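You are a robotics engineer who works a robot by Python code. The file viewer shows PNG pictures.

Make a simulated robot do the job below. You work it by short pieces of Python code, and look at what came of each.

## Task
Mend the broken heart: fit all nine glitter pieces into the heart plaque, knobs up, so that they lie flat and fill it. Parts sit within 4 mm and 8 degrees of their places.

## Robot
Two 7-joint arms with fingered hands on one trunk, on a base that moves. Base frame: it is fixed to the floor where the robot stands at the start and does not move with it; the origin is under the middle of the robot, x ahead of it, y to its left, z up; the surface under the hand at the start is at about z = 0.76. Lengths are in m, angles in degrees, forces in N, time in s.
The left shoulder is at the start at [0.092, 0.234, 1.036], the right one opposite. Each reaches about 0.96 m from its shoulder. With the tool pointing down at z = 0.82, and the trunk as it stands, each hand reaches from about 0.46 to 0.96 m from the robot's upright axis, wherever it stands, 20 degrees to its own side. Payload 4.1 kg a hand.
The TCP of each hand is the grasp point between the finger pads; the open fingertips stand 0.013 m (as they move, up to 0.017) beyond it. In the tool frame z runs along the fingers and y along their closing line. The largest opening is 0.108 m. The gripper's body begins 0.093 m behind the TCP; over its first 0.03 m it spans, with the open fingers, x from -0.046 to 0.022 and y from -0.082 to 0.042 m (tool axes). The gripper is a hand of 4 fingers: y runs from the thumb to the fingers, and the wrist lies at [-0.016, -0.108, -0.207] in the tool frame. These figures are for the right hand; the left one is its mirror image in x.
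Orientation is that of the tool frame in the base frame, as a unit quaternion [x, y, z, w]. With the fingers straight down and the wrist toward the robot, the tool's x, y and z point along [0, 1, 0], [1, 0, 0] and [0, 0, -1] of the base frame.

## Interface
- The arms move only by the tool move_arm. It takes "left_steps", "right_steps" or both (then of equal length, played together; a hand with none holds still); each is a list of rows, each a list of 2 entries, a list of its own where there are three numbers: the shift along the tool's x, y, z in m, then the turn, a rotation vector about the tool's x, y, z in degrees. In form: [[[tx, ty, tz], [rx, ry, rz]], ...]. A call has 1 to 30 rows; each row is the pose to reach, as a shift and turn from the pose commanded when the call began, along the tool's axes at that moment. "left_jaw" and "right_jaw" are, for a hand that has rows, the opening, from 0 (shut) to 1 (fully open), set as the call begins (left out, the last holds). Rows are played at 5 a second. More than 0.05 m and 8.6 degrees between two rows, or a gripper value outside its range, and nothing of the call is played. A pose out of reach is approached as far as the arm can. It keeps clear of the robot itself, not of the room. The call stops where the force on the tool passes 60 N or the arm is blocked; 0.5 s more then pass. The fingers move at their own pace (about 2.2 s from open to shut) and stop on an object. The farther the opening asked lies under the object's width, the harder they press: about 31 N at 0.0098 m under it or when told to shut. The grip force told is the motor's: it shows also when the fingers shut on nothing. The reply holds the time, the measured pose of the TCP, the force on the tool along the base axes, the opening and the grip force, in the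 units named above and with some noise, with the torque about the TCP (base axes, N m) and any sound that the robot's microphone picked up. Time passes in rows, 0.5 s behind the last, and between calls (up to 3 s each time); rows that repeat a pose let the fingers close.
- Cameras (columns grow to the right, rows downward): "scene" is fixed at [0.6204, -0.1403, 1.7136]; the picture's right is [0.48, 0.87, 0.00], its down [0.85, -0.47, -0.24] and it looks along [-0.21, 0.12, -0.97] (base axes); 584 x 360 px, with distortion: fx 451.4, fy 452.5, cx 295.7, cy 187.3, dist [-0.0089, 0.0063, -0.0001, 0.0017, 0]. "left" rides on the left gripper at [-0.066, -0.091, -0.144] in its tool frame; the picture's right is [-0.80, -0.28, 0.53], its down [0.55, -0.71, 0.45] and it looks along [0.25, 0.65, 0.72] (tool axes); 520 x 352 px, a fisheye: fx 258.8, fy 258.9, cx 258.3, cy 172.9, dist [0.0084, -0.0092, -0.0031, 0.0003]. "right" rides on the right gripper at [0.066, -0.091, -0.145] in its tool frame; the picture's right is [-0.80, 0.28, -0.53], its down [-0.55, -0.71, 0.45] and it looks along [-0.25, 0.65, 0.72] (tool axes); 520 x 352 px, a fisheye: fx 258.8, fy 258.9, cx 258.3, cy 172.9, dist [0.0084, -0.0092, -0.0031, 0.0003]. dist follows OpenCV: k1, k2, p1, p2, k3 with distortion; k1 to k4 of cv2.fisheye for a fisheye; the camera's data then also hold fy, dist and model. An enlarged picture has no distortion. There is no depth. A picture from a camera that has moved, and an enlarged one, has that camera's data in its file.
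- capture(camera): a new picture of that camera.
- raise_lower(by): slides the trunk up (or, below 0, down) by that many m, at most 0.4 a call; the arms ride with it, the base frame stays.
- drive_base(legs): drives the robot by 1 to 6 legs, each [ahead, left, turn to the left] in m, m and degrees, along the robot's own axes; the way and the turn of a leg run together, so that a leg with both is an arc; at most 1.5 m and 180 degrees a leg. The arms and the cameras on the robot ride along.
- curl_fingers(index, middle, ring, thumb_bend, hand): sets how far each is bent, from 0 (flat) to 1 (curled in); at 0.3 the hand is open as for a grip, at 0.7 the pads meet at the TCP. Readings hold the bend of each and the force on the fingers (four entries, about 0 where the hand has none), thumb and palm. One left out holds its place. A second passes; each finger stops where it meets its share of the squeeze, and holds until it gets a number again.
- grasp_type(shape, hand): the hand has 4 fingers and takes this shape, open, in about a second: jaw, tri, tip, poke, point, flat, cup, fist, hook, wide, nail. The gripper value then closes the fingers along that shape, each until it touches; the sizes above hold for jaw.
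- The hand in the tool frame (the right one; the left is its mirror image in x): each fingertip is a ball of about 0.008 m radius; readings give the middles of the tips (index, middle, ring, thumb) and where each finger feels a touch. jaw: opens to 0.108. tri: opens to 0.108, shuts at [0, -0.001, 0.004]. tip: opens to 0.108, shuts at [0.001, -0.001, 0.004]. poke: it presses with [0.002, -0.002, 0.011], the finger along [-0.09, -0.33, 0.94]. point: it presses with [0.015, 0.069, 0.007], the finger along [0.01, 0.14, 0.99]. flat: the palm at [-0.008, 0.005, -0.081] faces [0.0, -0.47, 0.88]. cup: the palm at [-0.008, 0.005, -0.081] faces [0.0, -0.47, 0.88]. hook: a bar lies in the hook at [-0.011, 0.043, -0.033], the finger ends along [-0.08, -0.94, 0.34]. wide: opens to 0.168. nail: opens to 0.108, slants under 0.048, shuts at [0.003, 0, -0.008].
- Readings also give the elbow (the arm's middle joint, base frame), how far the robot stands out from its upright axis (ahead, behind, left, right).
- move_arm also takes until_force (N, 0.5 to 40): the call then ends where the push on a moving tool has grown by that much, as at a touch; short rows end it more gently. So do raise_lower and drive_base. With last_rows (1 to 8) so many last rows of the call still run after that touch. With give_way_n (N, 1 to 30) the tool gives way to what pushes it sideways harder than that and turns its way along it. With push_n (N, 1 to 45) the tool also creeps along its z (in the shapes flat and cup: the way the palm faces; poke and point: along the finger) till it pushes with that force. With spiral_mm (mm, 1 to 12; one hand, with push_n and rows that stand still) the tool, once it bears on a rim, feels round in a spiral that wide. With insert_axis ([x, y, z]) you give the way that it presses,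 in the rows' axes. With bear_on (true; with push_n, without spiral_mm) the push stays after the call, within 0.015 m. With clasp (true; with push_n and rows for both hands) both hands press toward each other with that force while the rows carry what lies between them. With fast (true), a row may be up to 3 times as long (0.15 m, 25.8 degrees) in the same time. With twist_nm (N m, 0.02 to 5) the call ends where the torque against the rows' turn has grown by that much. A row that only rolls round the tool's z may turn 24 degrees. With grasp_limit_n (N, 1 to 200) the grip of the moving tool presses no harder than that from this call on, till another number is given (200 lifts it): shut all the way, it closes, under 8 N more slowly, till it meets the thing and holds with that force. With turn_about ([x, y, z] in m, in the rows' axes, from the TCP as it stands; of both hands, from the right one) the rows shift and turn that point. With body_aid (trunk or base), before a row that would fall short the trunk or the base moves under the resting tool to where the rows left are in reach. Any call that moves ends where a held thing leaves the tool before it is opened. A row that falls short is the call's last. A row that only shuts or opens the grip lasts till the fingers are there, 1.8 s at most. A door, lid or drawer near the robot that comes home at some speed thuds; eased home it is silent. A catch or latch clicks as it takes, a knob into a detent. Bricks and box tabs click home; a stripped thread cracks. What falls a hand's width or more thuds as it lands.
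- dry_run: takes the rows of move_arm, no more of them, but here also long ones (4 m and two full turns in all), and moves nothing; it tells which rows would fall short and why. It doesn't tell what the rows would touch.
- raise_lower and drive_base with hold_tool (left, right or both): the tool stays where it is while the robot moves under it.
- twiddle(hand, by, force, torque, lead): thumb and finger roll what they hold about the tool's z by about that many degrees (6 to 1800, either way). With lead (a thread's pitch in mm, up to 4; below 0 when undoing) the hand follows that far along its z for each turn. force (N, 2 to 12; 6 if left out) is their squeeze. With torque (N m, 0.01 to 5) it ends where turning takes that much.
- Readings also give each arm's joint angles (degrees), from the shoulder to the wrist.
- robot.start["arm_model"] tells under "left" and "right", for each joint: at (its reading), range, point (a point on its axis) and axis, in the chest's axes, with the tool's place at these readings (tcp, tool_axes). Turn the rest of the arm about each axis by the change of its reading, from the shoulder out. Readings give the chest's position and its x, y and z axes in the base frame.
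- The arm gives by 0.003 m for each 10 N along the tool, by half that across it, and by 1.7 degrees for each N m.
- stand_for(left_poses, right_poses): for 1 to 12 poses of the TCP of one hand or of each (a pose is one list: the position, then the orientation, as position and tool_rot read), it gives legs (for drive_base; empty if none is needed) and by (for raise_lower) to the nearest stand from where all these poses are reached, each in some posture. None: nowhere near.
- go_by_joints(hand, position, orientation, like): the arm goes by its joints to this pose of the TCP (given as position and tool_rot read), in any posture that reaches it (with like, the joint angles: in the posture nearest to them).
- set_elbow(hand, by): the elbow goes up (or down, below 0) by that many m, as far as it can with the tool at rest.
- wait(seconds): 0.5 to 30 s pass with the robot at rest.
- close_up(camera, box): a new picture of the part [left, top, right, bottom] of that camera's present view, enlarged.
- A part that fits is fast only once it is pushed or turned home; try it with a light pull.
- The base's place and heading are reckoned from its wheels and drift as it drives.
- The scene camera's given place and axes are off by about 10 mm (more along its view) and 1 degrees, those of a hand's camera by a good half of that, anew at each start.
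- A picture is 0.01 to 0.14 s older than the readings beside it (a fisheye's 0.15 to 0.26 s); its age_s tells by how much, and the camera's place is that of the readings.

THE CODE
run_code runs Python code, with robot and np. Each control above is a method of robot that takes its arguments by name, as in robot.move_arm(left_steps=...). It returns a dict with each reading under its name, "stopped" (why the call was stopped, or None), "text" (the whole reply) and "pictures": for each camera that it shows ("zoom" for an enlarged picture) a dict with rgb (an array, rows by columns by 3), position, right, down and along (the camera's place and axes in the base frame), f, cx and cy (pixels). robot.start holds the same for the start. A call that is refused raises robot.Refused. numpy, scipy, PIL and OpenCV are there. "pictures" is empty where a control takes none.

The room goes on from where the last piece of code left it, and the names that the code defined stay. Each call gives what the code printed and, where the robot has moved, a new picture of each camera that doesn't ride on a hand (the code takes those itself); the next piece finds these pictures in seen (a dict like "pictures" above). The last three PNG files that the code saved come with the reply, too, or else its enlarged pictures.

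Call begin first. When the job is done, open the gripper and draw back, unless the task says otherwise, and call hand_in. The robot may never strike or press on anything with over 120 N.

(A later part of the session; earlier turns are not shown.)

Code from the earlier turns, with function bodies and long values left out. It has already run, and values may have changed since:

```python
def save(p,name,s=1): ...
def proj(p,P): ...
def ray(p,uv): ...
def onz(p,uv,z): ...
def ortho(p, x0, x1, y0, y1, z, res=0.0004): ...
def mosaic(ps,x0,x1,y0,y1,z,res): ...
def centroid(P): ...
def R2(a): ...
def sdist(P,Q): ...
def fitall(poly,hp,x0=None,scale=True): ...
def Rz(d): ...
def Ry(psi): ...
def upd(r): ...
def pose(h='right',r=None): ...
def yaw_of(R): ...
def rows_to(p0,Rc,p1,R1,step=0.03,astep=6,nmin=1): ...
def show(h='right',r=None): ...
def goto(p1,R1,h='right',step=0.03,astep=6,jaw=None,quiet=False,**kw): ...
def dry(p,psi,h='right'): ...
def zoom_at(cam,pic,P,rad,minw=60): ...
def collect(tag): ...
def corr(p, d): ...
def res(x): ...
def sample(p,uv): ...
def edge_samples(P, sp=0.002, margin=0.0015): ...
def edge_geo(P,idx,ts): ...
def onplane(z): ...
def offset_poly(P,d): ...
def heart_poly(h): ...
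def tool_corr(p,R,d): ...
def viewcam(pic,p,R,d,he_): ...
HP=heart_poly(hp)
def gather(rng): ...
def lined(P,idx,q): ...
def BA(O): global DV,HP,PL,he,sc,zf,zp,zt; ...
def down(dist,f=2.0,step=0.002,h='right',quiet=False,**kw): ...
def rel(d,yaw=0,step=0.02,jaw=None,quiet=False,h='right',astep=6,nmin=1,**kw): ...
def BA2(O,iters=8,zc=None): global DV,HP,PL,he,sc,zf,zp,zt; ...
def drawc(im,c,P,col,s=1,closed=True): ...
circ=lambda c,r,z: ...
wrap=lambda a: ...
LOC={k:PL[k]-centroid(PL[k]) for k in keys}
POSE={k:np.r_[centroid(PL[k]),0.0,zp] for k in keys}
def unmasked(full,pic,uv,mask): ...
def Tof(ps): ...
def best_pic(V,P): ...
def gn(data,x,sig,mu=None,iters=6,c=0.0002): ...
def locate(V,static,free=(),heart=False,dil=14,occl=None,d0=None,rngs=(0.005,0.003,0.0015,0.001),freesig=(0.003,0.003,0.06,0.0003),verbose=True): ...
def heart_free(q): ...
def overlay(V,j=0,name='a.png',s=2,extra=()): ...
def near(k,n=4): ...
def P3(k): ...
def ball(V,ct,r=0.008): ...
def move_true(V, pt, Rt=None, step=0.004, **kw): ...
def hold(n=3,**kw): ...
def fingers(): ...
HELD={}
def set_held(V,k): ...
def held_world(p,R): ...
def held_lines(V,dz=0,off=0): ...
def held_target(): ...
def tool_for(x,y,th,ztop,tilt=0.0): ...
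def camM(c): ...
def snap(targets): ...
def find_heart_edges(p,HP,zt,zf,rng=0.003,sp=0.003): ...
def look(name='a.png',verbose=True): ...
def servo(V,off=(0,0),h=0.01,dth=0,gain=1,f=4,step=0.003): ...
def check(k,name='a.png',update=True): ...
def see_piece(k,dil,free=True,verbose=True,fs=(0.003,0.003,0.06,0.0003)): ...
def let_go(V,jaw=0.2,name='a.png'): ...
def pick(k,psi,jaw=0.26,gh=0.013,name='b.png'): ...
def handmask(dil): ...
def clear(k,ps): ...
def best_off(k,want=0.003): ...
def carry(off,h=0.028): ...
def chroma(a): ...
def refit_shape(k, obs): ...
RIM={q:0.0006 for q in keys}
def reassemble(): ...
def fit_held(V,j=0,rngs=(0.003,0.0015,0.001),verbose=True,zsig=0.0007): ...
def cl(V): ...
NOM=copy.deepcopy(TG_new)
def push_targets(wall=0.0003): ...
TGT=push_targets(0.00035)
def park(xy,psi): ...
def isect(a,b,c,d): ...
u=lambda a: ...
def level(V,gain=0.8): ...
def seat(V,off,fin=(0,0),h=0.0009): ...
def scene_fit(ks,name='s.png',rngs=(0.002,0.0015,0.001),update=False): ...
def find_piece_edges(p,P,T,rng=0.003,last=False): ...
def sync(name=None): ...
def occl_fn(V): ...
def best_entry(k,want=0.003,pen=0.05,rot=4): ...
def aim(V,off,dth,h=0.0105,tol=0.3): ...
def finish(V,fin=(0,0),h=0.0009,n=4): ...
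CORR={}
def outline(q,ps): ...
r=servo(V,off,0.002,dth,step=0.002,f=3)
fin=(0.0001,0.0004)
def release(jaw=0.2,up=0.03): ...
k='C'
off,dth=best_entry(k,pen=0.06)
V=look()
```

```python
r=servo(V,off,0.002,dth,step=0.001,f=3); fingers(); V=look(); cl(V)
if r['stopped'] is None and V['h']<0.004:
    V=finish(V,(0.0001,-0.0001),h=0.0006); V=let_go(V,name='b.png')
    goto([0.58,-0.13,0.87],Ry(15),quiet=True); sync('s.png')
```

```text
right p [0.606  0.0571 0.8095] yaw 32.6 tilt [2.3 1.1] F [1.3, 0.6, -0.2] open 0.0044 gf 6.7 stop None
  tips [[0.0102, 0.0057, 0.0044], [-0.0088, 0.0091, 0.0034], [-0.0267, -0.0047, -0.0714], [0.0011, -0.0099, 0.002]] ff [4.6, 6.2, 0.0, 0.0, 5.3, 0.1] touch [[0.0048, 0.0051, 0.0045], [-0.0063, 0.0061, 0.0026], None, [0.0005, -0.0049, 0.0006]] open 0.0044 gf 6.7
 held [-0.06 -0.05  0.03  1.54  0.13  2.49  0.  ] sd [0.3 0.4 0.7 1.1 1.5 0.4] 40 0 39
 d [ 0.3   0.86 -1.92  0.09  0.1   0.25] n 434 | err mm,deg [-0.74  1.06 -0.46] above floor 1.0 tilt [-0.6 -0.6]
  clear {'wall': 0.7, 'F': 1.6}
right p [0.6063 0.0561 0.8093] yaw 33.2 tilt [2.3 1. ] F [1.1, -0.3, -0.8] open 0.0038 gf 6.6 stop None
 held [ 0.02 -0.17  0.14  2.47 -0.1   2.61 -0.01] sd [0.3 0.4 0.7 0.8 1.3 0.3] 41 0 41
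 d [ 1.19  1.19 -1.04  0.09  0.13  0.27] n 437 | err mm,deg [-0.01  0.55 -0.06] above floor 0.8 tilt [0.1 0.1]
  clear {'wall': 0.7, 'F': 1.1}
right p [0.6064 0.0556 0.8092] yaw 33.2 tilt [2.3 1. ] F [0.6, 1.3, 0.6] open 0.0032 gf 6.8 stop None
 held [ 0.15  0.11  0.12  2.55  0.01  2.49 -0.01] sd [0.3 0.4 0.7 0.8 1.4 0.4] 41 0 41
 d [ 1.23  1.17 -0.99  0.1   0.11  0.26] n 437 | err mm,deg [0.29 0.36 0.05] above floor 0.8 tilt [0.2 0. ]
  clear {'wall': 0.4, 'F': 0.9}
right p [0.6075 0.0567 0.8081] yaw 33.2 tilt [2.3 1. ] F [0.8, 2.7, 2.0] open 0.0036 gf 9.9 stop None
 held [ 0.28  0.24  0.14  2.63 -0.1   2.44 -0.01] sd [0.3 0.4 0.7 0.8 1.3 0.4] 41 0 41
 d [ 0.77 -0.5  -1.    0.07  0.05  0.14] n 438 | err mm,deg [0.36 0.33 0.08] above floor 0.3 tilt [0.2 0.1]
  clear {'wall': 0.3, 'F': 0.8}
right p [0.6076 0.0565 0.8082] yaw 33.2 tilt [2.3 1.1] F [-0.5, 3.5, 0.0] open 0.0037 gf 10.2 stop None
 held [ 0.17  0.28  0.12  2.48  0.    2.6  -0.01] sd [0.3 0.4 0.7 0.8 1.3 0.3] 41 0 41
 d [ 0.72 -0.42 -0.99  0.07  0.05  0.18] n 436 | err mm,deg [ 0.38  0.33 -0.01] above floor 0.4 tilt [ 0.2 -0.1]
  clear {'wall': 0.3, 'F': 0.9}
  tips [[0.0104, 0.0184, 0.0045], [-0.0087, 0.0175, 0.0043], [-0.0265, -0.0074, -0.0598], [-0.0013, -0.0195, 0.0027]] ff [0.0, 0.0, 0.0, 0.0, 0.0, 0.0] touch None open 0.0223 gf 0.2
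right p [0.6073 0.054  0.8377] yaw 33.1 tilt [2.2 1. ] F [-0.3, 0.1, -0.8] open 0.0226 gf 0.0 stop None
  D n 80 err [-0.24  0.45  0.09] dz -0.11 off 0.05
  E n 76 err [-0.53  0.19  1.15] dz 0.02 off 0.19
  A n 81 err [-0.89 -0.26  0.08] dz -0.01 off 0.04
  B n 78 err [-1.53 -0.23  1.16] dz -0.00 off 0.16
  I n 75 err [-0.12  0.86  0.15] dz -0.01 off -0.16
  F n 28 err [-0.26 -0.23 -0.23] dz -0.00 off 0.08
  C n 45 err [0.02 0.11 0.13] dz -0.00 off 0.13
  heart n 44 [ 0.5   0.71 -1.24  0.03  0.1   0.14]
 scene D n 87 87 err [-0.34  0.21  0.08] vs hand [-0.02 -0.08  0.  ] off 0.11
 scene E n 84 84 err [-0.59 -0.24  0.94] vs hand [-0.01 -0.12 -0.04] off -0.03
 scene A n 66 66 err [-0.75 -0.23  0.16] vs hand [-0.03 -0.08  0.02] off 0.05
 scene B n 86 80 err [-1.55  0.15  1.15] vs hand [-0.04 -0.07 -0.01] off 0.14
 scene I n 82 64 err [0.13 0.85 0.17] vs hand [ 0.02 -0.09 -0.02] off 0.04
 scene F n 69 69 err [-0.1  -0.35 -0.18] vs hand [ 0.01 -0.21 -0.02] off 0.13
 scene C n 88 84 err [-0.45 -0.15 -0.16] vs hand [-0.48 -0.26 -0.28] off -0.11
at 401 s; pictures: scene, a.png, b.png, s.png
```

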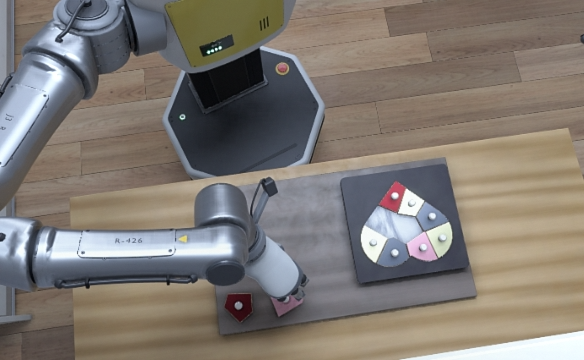

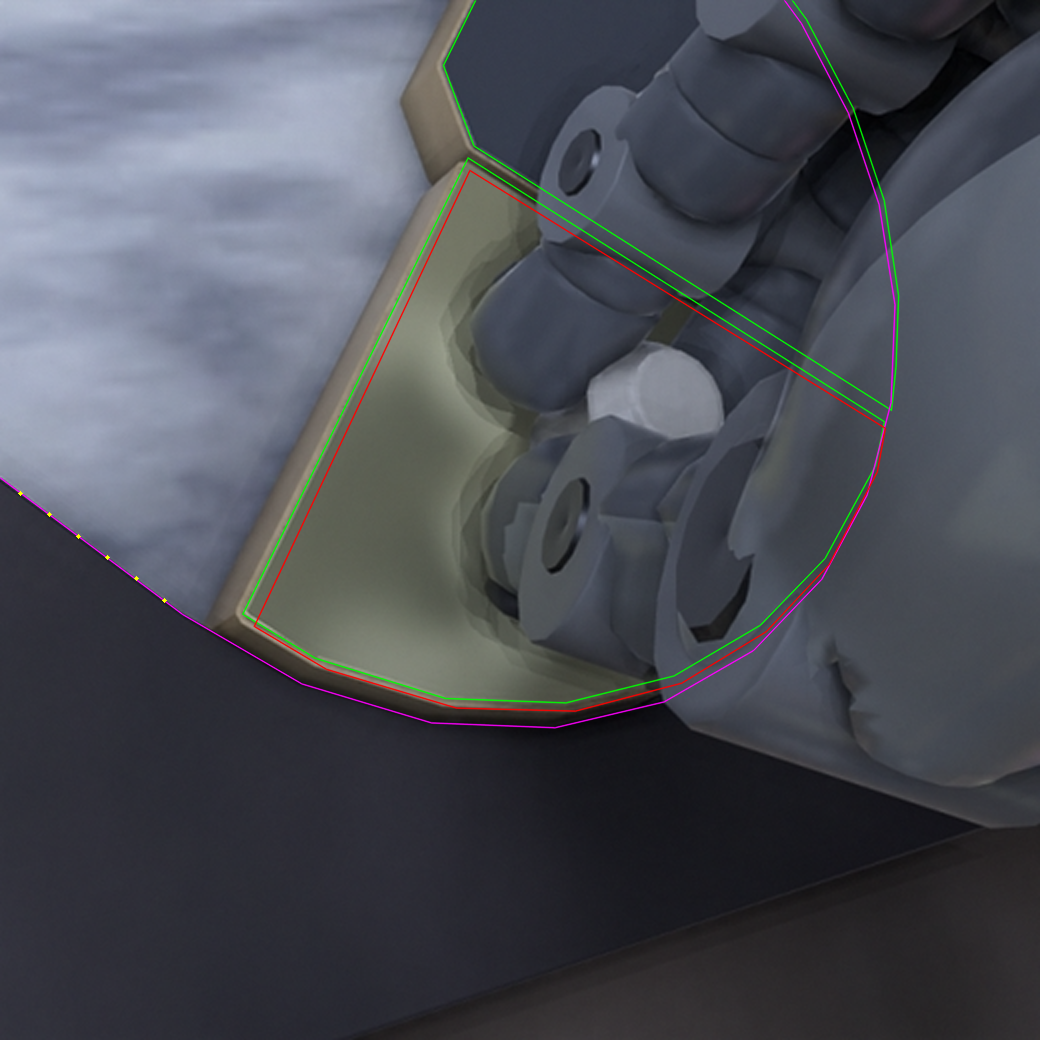

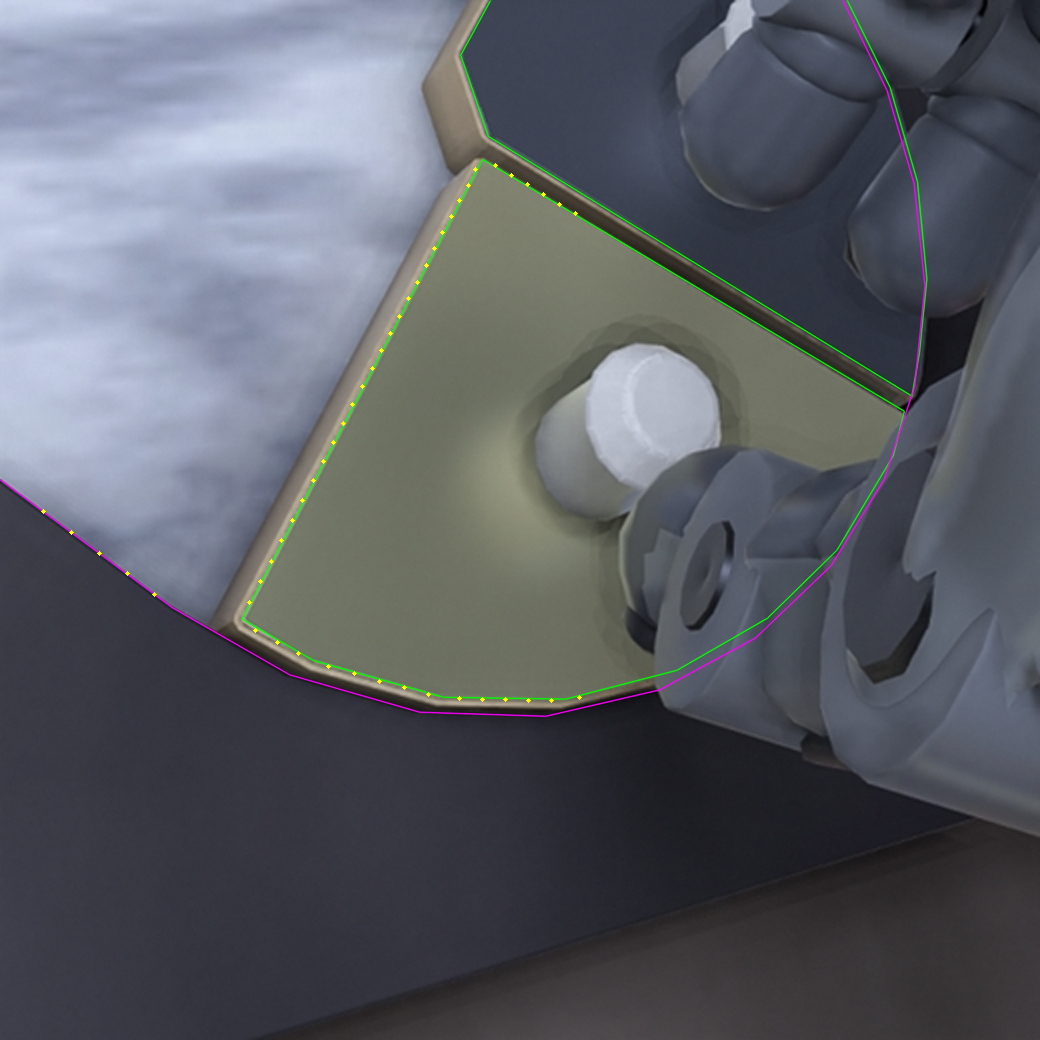

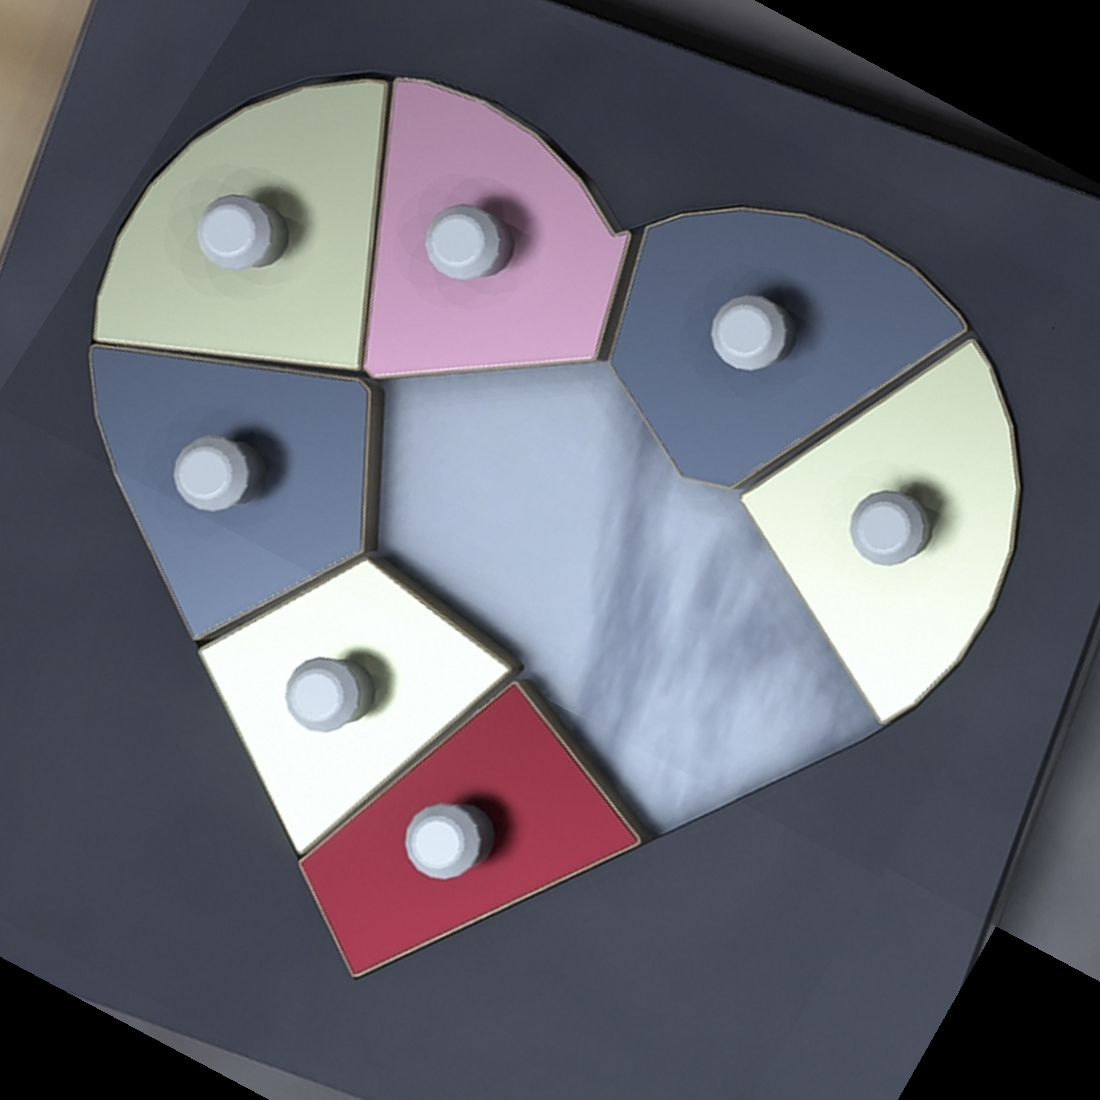

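```python
k='H'; V=pick('H',22)
off,dth=best_entry(k,pen=0.06); V=carry(off)
servo(V,off,0.012,dth); V=look(None); V=level(V); V=aim(V,off,dth,h=0.011,tol=0.5); V=look(); cl(V)
```

```text
right p [ 0.6213 -0.1543  0.8169] yaw 22.4 tilt [ 0.3 -0. ] F [1.0, 0.1, -1.0] open 0.0281 gf 0.0 stop None
right p [ 0.6219 -0.1531  0.7977] yaw 22.0 tilt [ 0.2 -0.1] F [-0.7, -0.7, -0.9] open 0.0281 gf 0.1 stop None
  pre-grip err [ 0.62 -0.54  1.75]
right p [ 0.6215 -0.1536  0.7964] yaw 22.0 tilt [ 0.2 -0.1] F [0.4, 0.7, 0.3] open 0.0281 gf 0.0 stop None
right p [ 0.6226 -0.1523  0.7953] yaw 22.0 tilt [ 0.3 -0. ] F [-0.8, 0.3, 0.5] open 0.0063 gf 10.0 stop stopped in row 8 (right hand): the force on the tool changed by as much as was asked; the commanded pose now lies on the row's line, as far along as the tool got
  tips [[0.0107, 0.006, 0.004], [-0.0096, 0.0079, 0.004], [-0.0286, -0.0039, -0.0711], [-0.0001, -0.0118, 0.0022]] ff [5.9, 5.4, 0.0, 0.0, 8.7, 0.0] touch [[0.0043, 0.0045, 0.0045], [-0.0063, 0.0045, 0.0023], None, [0.0011, -0.0081, 0.0019]] open 0.0063 gf 10.0
 d [ 0.66  0.79  0.25 -0.1   0.2   0.13] sd [0.17 0.28 0.26 0.11 0.11 0.06] [('G', 52, 52), ('F', 43, 38), ('C', 66, 63), ('H', 48, 47), ('heart', 13, 13), ('heart', 6, 6)]
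  moved H [-0.54 -1.82  0.47  0.02] off 0.15
  in hand [-1.63  1.05 10.52]
  entry [0.68 0.64 0.01] {'wall': 1.3, 'D': 1.8, 'E': 1.3, 'F': 1.3, 'C': 1.6}
right p [0.5834 0.0987 0.8349] yaw -37.8 tilt [-0.2  0.3] F [0.2, -0.9, 0.4] open 0.0053 gf 10.2 stop None
  tips [[0.0095, 0.0061, 0.0046], [-0.0096, 0.0079, 0.004], [-0.0286, -0.0039, -0.0711], [0.0013, -0.011, 0.0017]] ff [4.2, 5.0, 0.1, 0.1, 8.3, 0.0] touch [[0.006, 0.0048, 0.003], [-0.006, 0.0059, 0.0028], None, [0.0006, -0.0083, 0.0022]] open 0.0053 gf 10.2
 held [ 0.14  0.06  0.13  0.75 -1.6  -1.19 -0.02] sd [0.2 0.3 0.5 0.6 0.8 0.4] 49 20 62
 d [ 1.8   0.11  0.3  -0.16 -0.08  0.1 ] n 460 | err mm,deg [3.04 0.58 1.38] above floor 27.2 tilt [1.5 0.5]
right p [0.5824 0.1    0.8208] yaw -38.9 tilt [-0.2  0.2] F [0.5, 0.2, -0.9] open 0.0053 gf 10.1 stop None
 held [ 0.22 -0.51 -0.01  2.62 -1.53 -1.38 -0.  ] sd [0.2 0.3 0.5 0.6 0.8 0.3] 50 20 62
 d [ 1.33  0.42  0.12 -0.13 -0.06  0.06] n 452 | err mm,deg [0.64 0.98 0.53] above floor 11.9 tilt [ 3.1 -0.5]
right p [0.5816 0.098  0.821 ] yaw -38.7 tilt [ 2.6 -0.6] F [-0.3, 0.6, -0.2] open 0.0061 gf 10.1 stop None
 held [ 0.17 -0.55  0.04  2.38 -1.72 -1.44 -0.  ] sd [0.2 0.3 0.5 0.5 0.8 0.3] 50 20 68
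 d [ 2.47 -0.11 -0.97 -0.15  0.03  0.05] n 450 | err mm,deg [0.69 0.64 0.63] above floor 12.7 tilt [0.4 0.5]
right p [0.5807 0.0991 0.8182] yaw -39.2 tilt [ 2.4 -0.6] F [0.0, 0.1, -0.6] open 0.0058 gf 10.0 stop None
 d [ 0.84  0.34 -0.4  -0.19  0.09  0.14] n 449 | err mm,deg [ 0.6   0.31 -0.01] above floor 10.5 tilt [0.8 0.2]
  clear {'wall': 1.1, 'D': 2.1, 'E': 1.6, 'F': 1.3, 'C': 1.4}
 held [ 0.17 -0.55  0.03  2.89 -1.75 -1.32 -0.  ] sd [0.2 0.3 0.5 0.5 0.8 0.3] 50 20 67
 d [ 1.08  0.32 -0.65 -0.17  0.09  0.15] n 450 | err mm,deg [0.76 0.29 0.03] above floor 10.3 tilt [0.8 0.2]
  clear {'wall': 1.2, 'D': 2.2, 'E': 1.7, 'F': 1.2, 'C': 1.2}
at 427 s; pictures: scene, b.png, a.png
```

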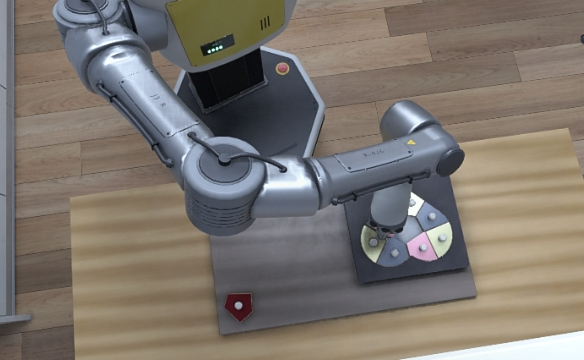

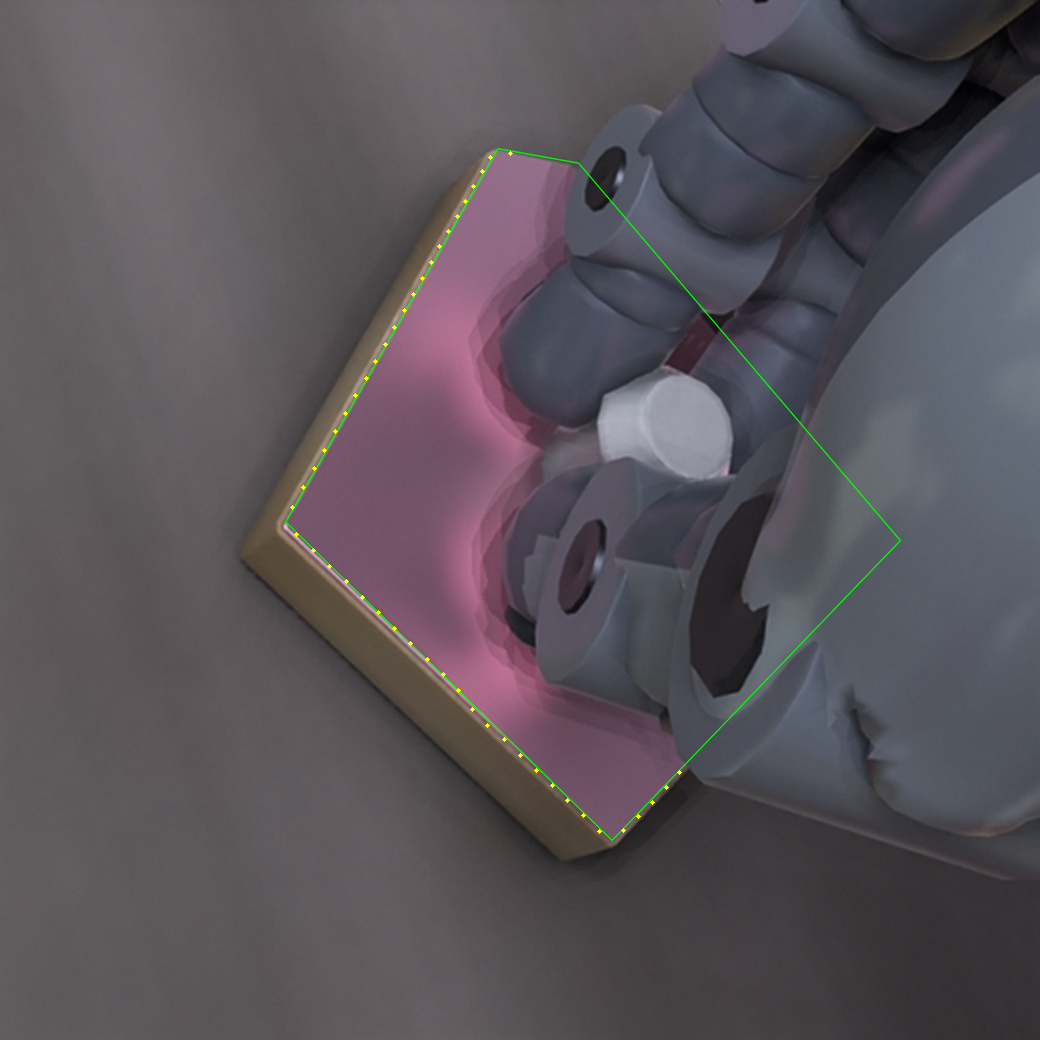

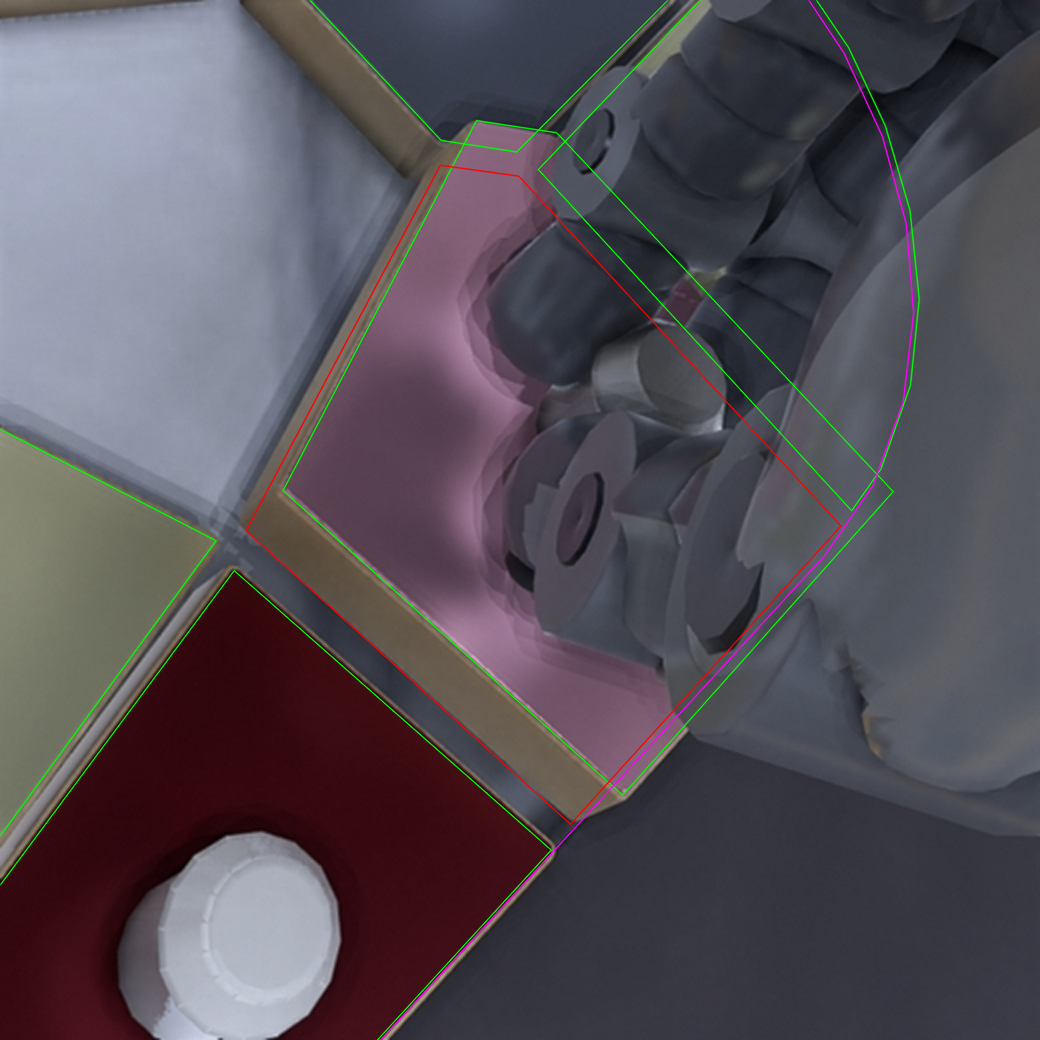

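```python
r=servo(V,off,0.002,dth,step=0.001,f=3); fingers(); V=look(); cl(V)
if r['stopped'] is None and V['h']<0.004:
    V=finish(V,(-0.0001,0.0),h=0.0006,n=3); V=let_go(V,name='b.png')
    goto([0.55,-0.2,0.87],Ry(-30),quiet=True); sync('s.png')
```

```text
right p [0.5804 0.0973 0.8103] yaw -39.5 tilt [ 2.5 -0.5] F [0.0, 0.2, -0.7] open 0.006 gf 10.4 stop None
  tips [[0.0095, 0.0061, 0.0046], [-0.0096, 0.0079, 0.004], [-0.0286, -0.0039, -0.0711], [0.0013, -0.011, 0.0017]] ff [4.6, 5.7, 0.0, 0.1, 7.5, 0.0] touch [[0.0061, 0.0052, 0.0035], [-0.0047, 0.0038, 0.0033], None, [-0.0002, -0.0066, 0.0027]] open 0.006 gf 10.4
 held [ 0.1  -0.55  0.05  2.22 -2.09 -1.5   0.  ] sd [0.2 0.3 0.5 0.6 0.9 0.3] 50 0 50
 d [ 1.75  1.25 -1.04 -0.21  0.06  0.26] n 423 | err mm,deg [ 0.53  0.82 -0.17] above floor 2.5 tilt [0.4 0.7]
  clear {'wall': 1.2, 'D': 1.6, 'E': 1.2, 'F': 1.5, 'C': 1.8}
right p [0.5799 0.0988 0.8077] yaw -39.5 tilt [ 2.5 -0.5] F [0.6, -0.8, 0.1] open 0.0058 gf 10.0 stop None
 held [ 0.1  -0.49  0.08  2.15 -2.08 -1.54 -0.  ] sd [0.2 0.3 0.5 0.7 0.9 0.3] 50 0 50
 d [ 1.89  0.57  0.36 -0.2  -0.01  0.13] n 418 | err mm,deg [ 0.07  0.14 -0.14] above floor 0.8 tilt [0.5 0.8]
  clear {'wall': 0.5, 'D': 1.8, 'E': 1.4, 'F': 1.8, 'C': 1.5}
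  tips [[0.0092, 0.0175, 0.0042], [-0.0088, 0.0182, 0.0042], [-0.0268, -0.0082, -0.0603], [-0.0009, -0.0194, 0.0031]] ff [0.1, 0.1, 0.1, 0.0, 0.0, 0.1] touch None open 0.0219 gf 0.1
right p [0.5808 0.098  0.8381] yaw -39.5 tilt [ 2.5 -0.5] F [-0.4, 0.5, 0.4] open 0.0219 gf 0.0 stop None
  D n 87 err [-0.4   0.28  0.  ] dz -0.12 off 0.05
  E n 84 err [-0.26 -0.26  0.92] dz 0.02 off 0.10
  A n 87 err [-0.76 -0.19 -0.1 ] dz -0.00 off -0.01
  B n 84 err [-1.33 -0.14  1.11] dz 0.02 off 0.23
  I n 81 err [-0.57  0.77  0.16] dz -0.01 off 0.05
  F n 38 err [-0.57 -0.14 -0.36] dz -0.01 off 0.09
  C n 0 err [-0.29 -0.06 -0.06] dz 0.00 off 0.00
  H n 52 err [0.33 0.14 2.08] dz 0.01 off 0.06
  heart n 0 [ 1.74  1.15 -1.55  0.14  0.07  0.08]
 scene D n 87 87 err [-0.34  0.21  0.08] vs hand [-0.01 -0.02  0.01] off 0.11
 scene E n 84 84 err [-0.57 -0.22  0.86] vs hand [ 0.02 -0.03 -0.09] off -0.05
 scene A n 66 66 err [-0.74 -0.23  0.17] vs hand [-0.01 -0.03  0.02] off 0.05
 scene B n 86 80 err [-1.55  0.14  1.15] vs hand [-0.01 -0.03 -0.01] off 0.13
 scene I n 82 65 err [0.15 0.86 0.19] vs hand [ 0.03 -0.03  0.01] off 0.04
 scene F n 73 73 err [-0.1  -0.36 -0.18] vs hand [ 0.01 -0.08  0.  ] off 0.12
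 scene C n 88 83 err [-0.47 -0.13 -0.16] vs hand [-0.19 -0.07 -0.1 ] off -0.09
 scene H n 67 60 err [-0.1   0.32  1.77] vs hand [-0.43  0.18 -0.32] off 0.55
at 438 s; pictures: scene, a.png, b.png, s.png
```

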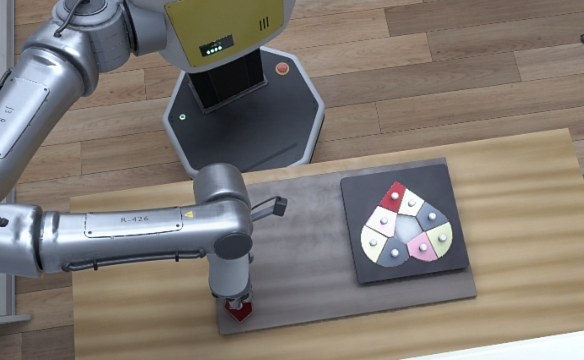

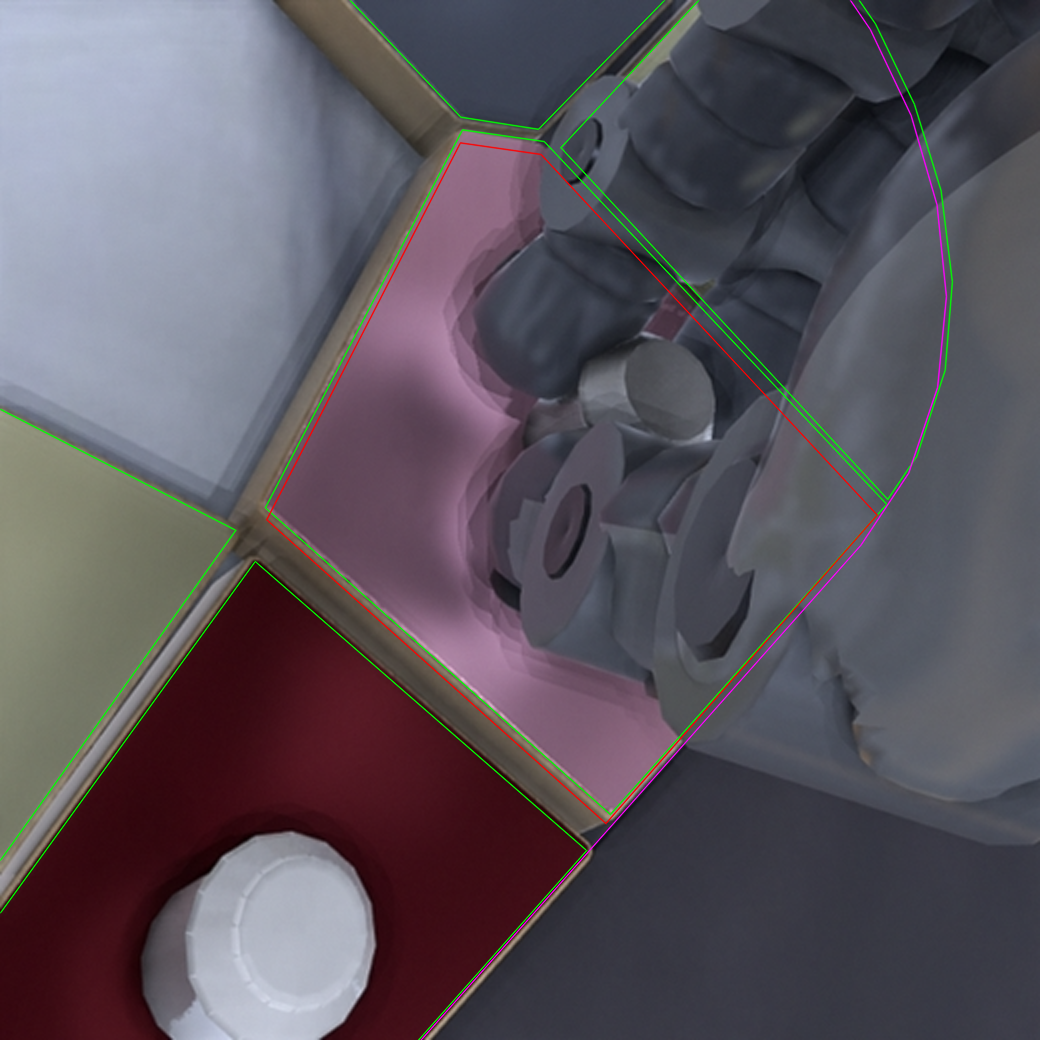

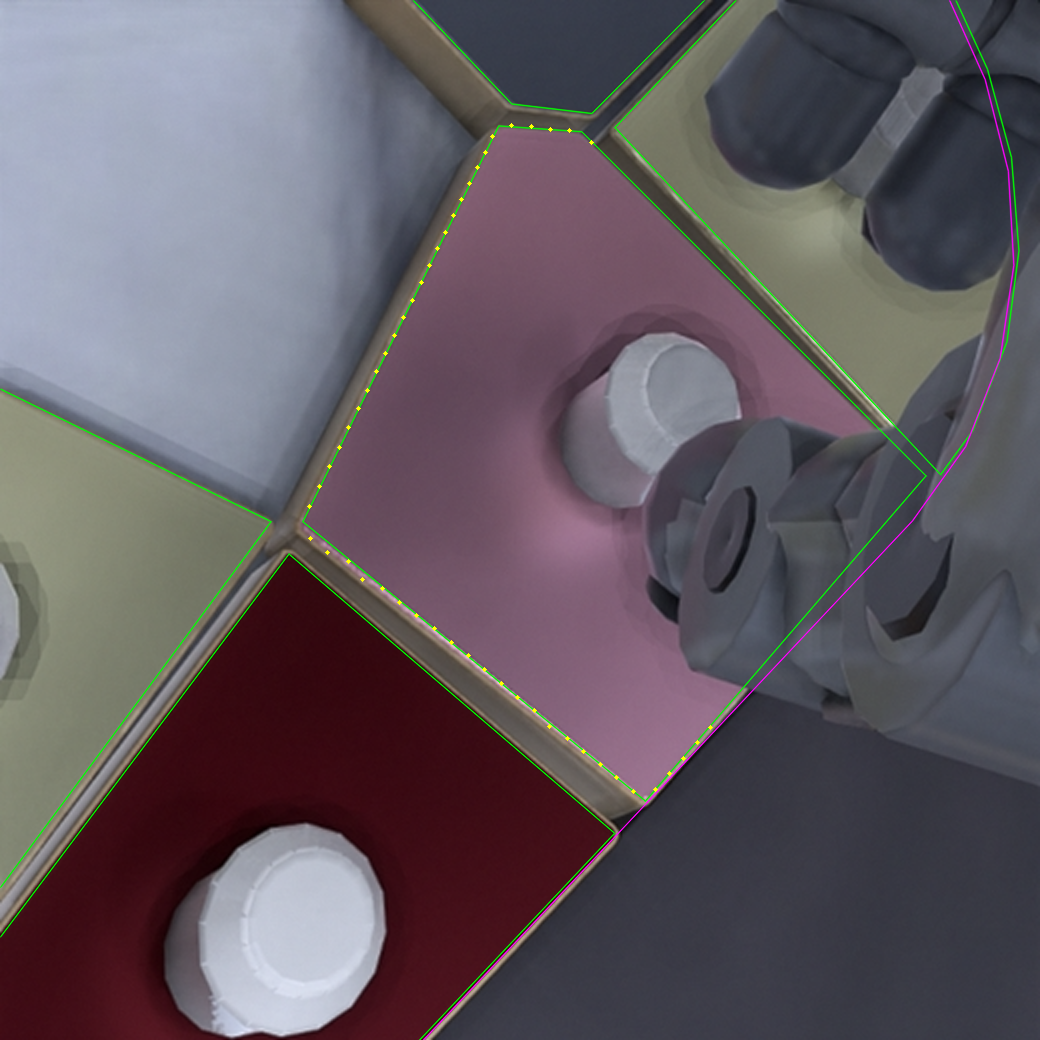

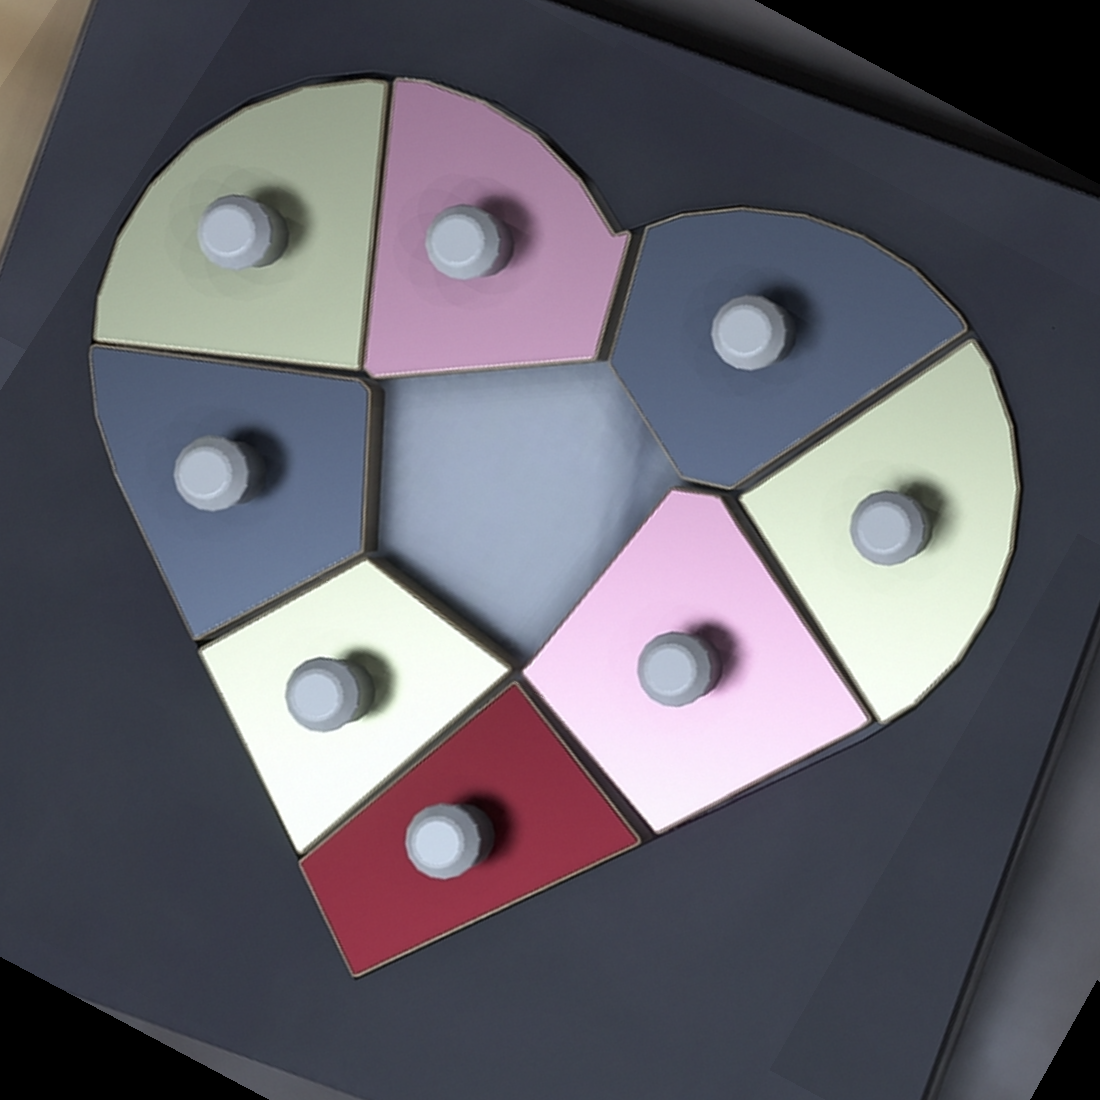

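```python
k='G'; off,dth=best_entry(k,pen=0.02)
V=pick('G',-25)
HELD['t'][2]=0.0107; HELD['t0']=HELD['t'].copy()
park((0.56,-0.055),25)
```

```text
entry [0.75 0.06 0.33] {'wall': 27.0, 'D': 4.7, 'E': 2.4, 'A': 1.1, 'B': 4.1, 'I': 1.1, 'F': 1.5, 'C': 13.5, 'H': 1.1}
right p [ 0.5885 -0.2409  0.8191] yaw -24.9 tilt [-0.4 -0.1] F [-0.1, 0.9, -0.4] open 0.0269 gf 0.0 stop None
right p [ 0.5892 -0.2411  0.7964] yaw -24.9 tilt [-0.1 -0.3] F [-1.1, 0.6, 0.2] open 0.0269 gf 0.1 stop None
  pre-grip err [ 0.02 -0.52  2.46]
right p [ 0.5884 -0.2389  0.7951] yaw -24.9 tilt [-0.1 -0.3] F [0.3, -0.4, -0.5] open 0.0269 gf 0.1 stop None
right p [ 0.5894 -0.2399  0.7949] yaw -24.9 tilt [ 0.  -0.3] F [1.2, -0.3, 0.4] open 0.0054 gf 9.9 stop stopped in row 8 (right hand): the force on the tool changed by as much as was asked; the commanded pose now lies on the row's line, as far along as the tool got
  tips [[0.0095, 0.008, 0.0036], [-0.0087, 0.0108, 0.0044], [-0.0274, -0.0038, -0.0709], [0.0011, -0.0102, 0.0033]] ff [5.9, 6.3, 0.0, 0.0, 8.4, 0.1] touch [[0.0064, 0.0073, 0.0056], [-0.0051, 0.007, 0.004], None, [-0.0005, -0.0046, 0.001]] open 0.0054 gf 9.9
 d [-0.14  0.38  0.09 -0.01 -0.04  0.1 ] sd [1.67 1.68 1.43 0.28 0.27 0.67] [('G', 38, 38)]
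  moved G [ 0.32 -0.86 -2.5  -0.  ] off -0.07
  in hand [-0.67  2.84  9.89]
right p [ 0.556  -0.055   0.7964] yaw 25.2 tilt [ 0.3 -0. ] F [0.9, 0.2, 0.5] open 0.004 gf 6.8 stop None
right p [ 0.559  -0.0547  0.7945] yaw 25.4 tilt [-0.3  0.2] F [-0.6, 0.7, 1.4] open 0.0037 gf 8.1 stop stopped in row 8 (right hand): the force on the tool changed by as much as was asked; the commanded pose now lies on the row's line, as far along as the tool got
  tips [[0.0107, 0.0216, 0.0039], [-0.009, 0.0218, 0.0041], [-0.0269, -0.0085, -0.0602], [-0.0009, -0.0235, 0.0029]] ff [0.0, 0.0, 0.1, 0.0, 0.1, 0.1] touch None open 0.0285 gf 0.1
right p [ 0.5567 -0.0559  0.8196] yaw 25.4 tilt [-0.3  0.2] F [0.1, -0.4, 0.9] open 0.0285 gf 0.0 stop None
 d [-0.37  0.43 -1.07  0.02  0.07  0.19] sd [0.31 0.21 0.38 0.07 0.07 0.07] [('D', 76, 76), ('E', 62, 56), ('A', 42, 42), ('B', 60, 60), ('I', 70, 46), ('F', 52, 41), ('C', 78, 76), ('H', 87, 60), ('G', 33, 33)]
  moved G [-1.97 -0.24  0.24 -0.01] off -0.04
[ 0.55982594 -0.0542897   0.83664608  0.78241232] 47.936289216413805
at 465 s; pictures: scene, b.png, a.png
```

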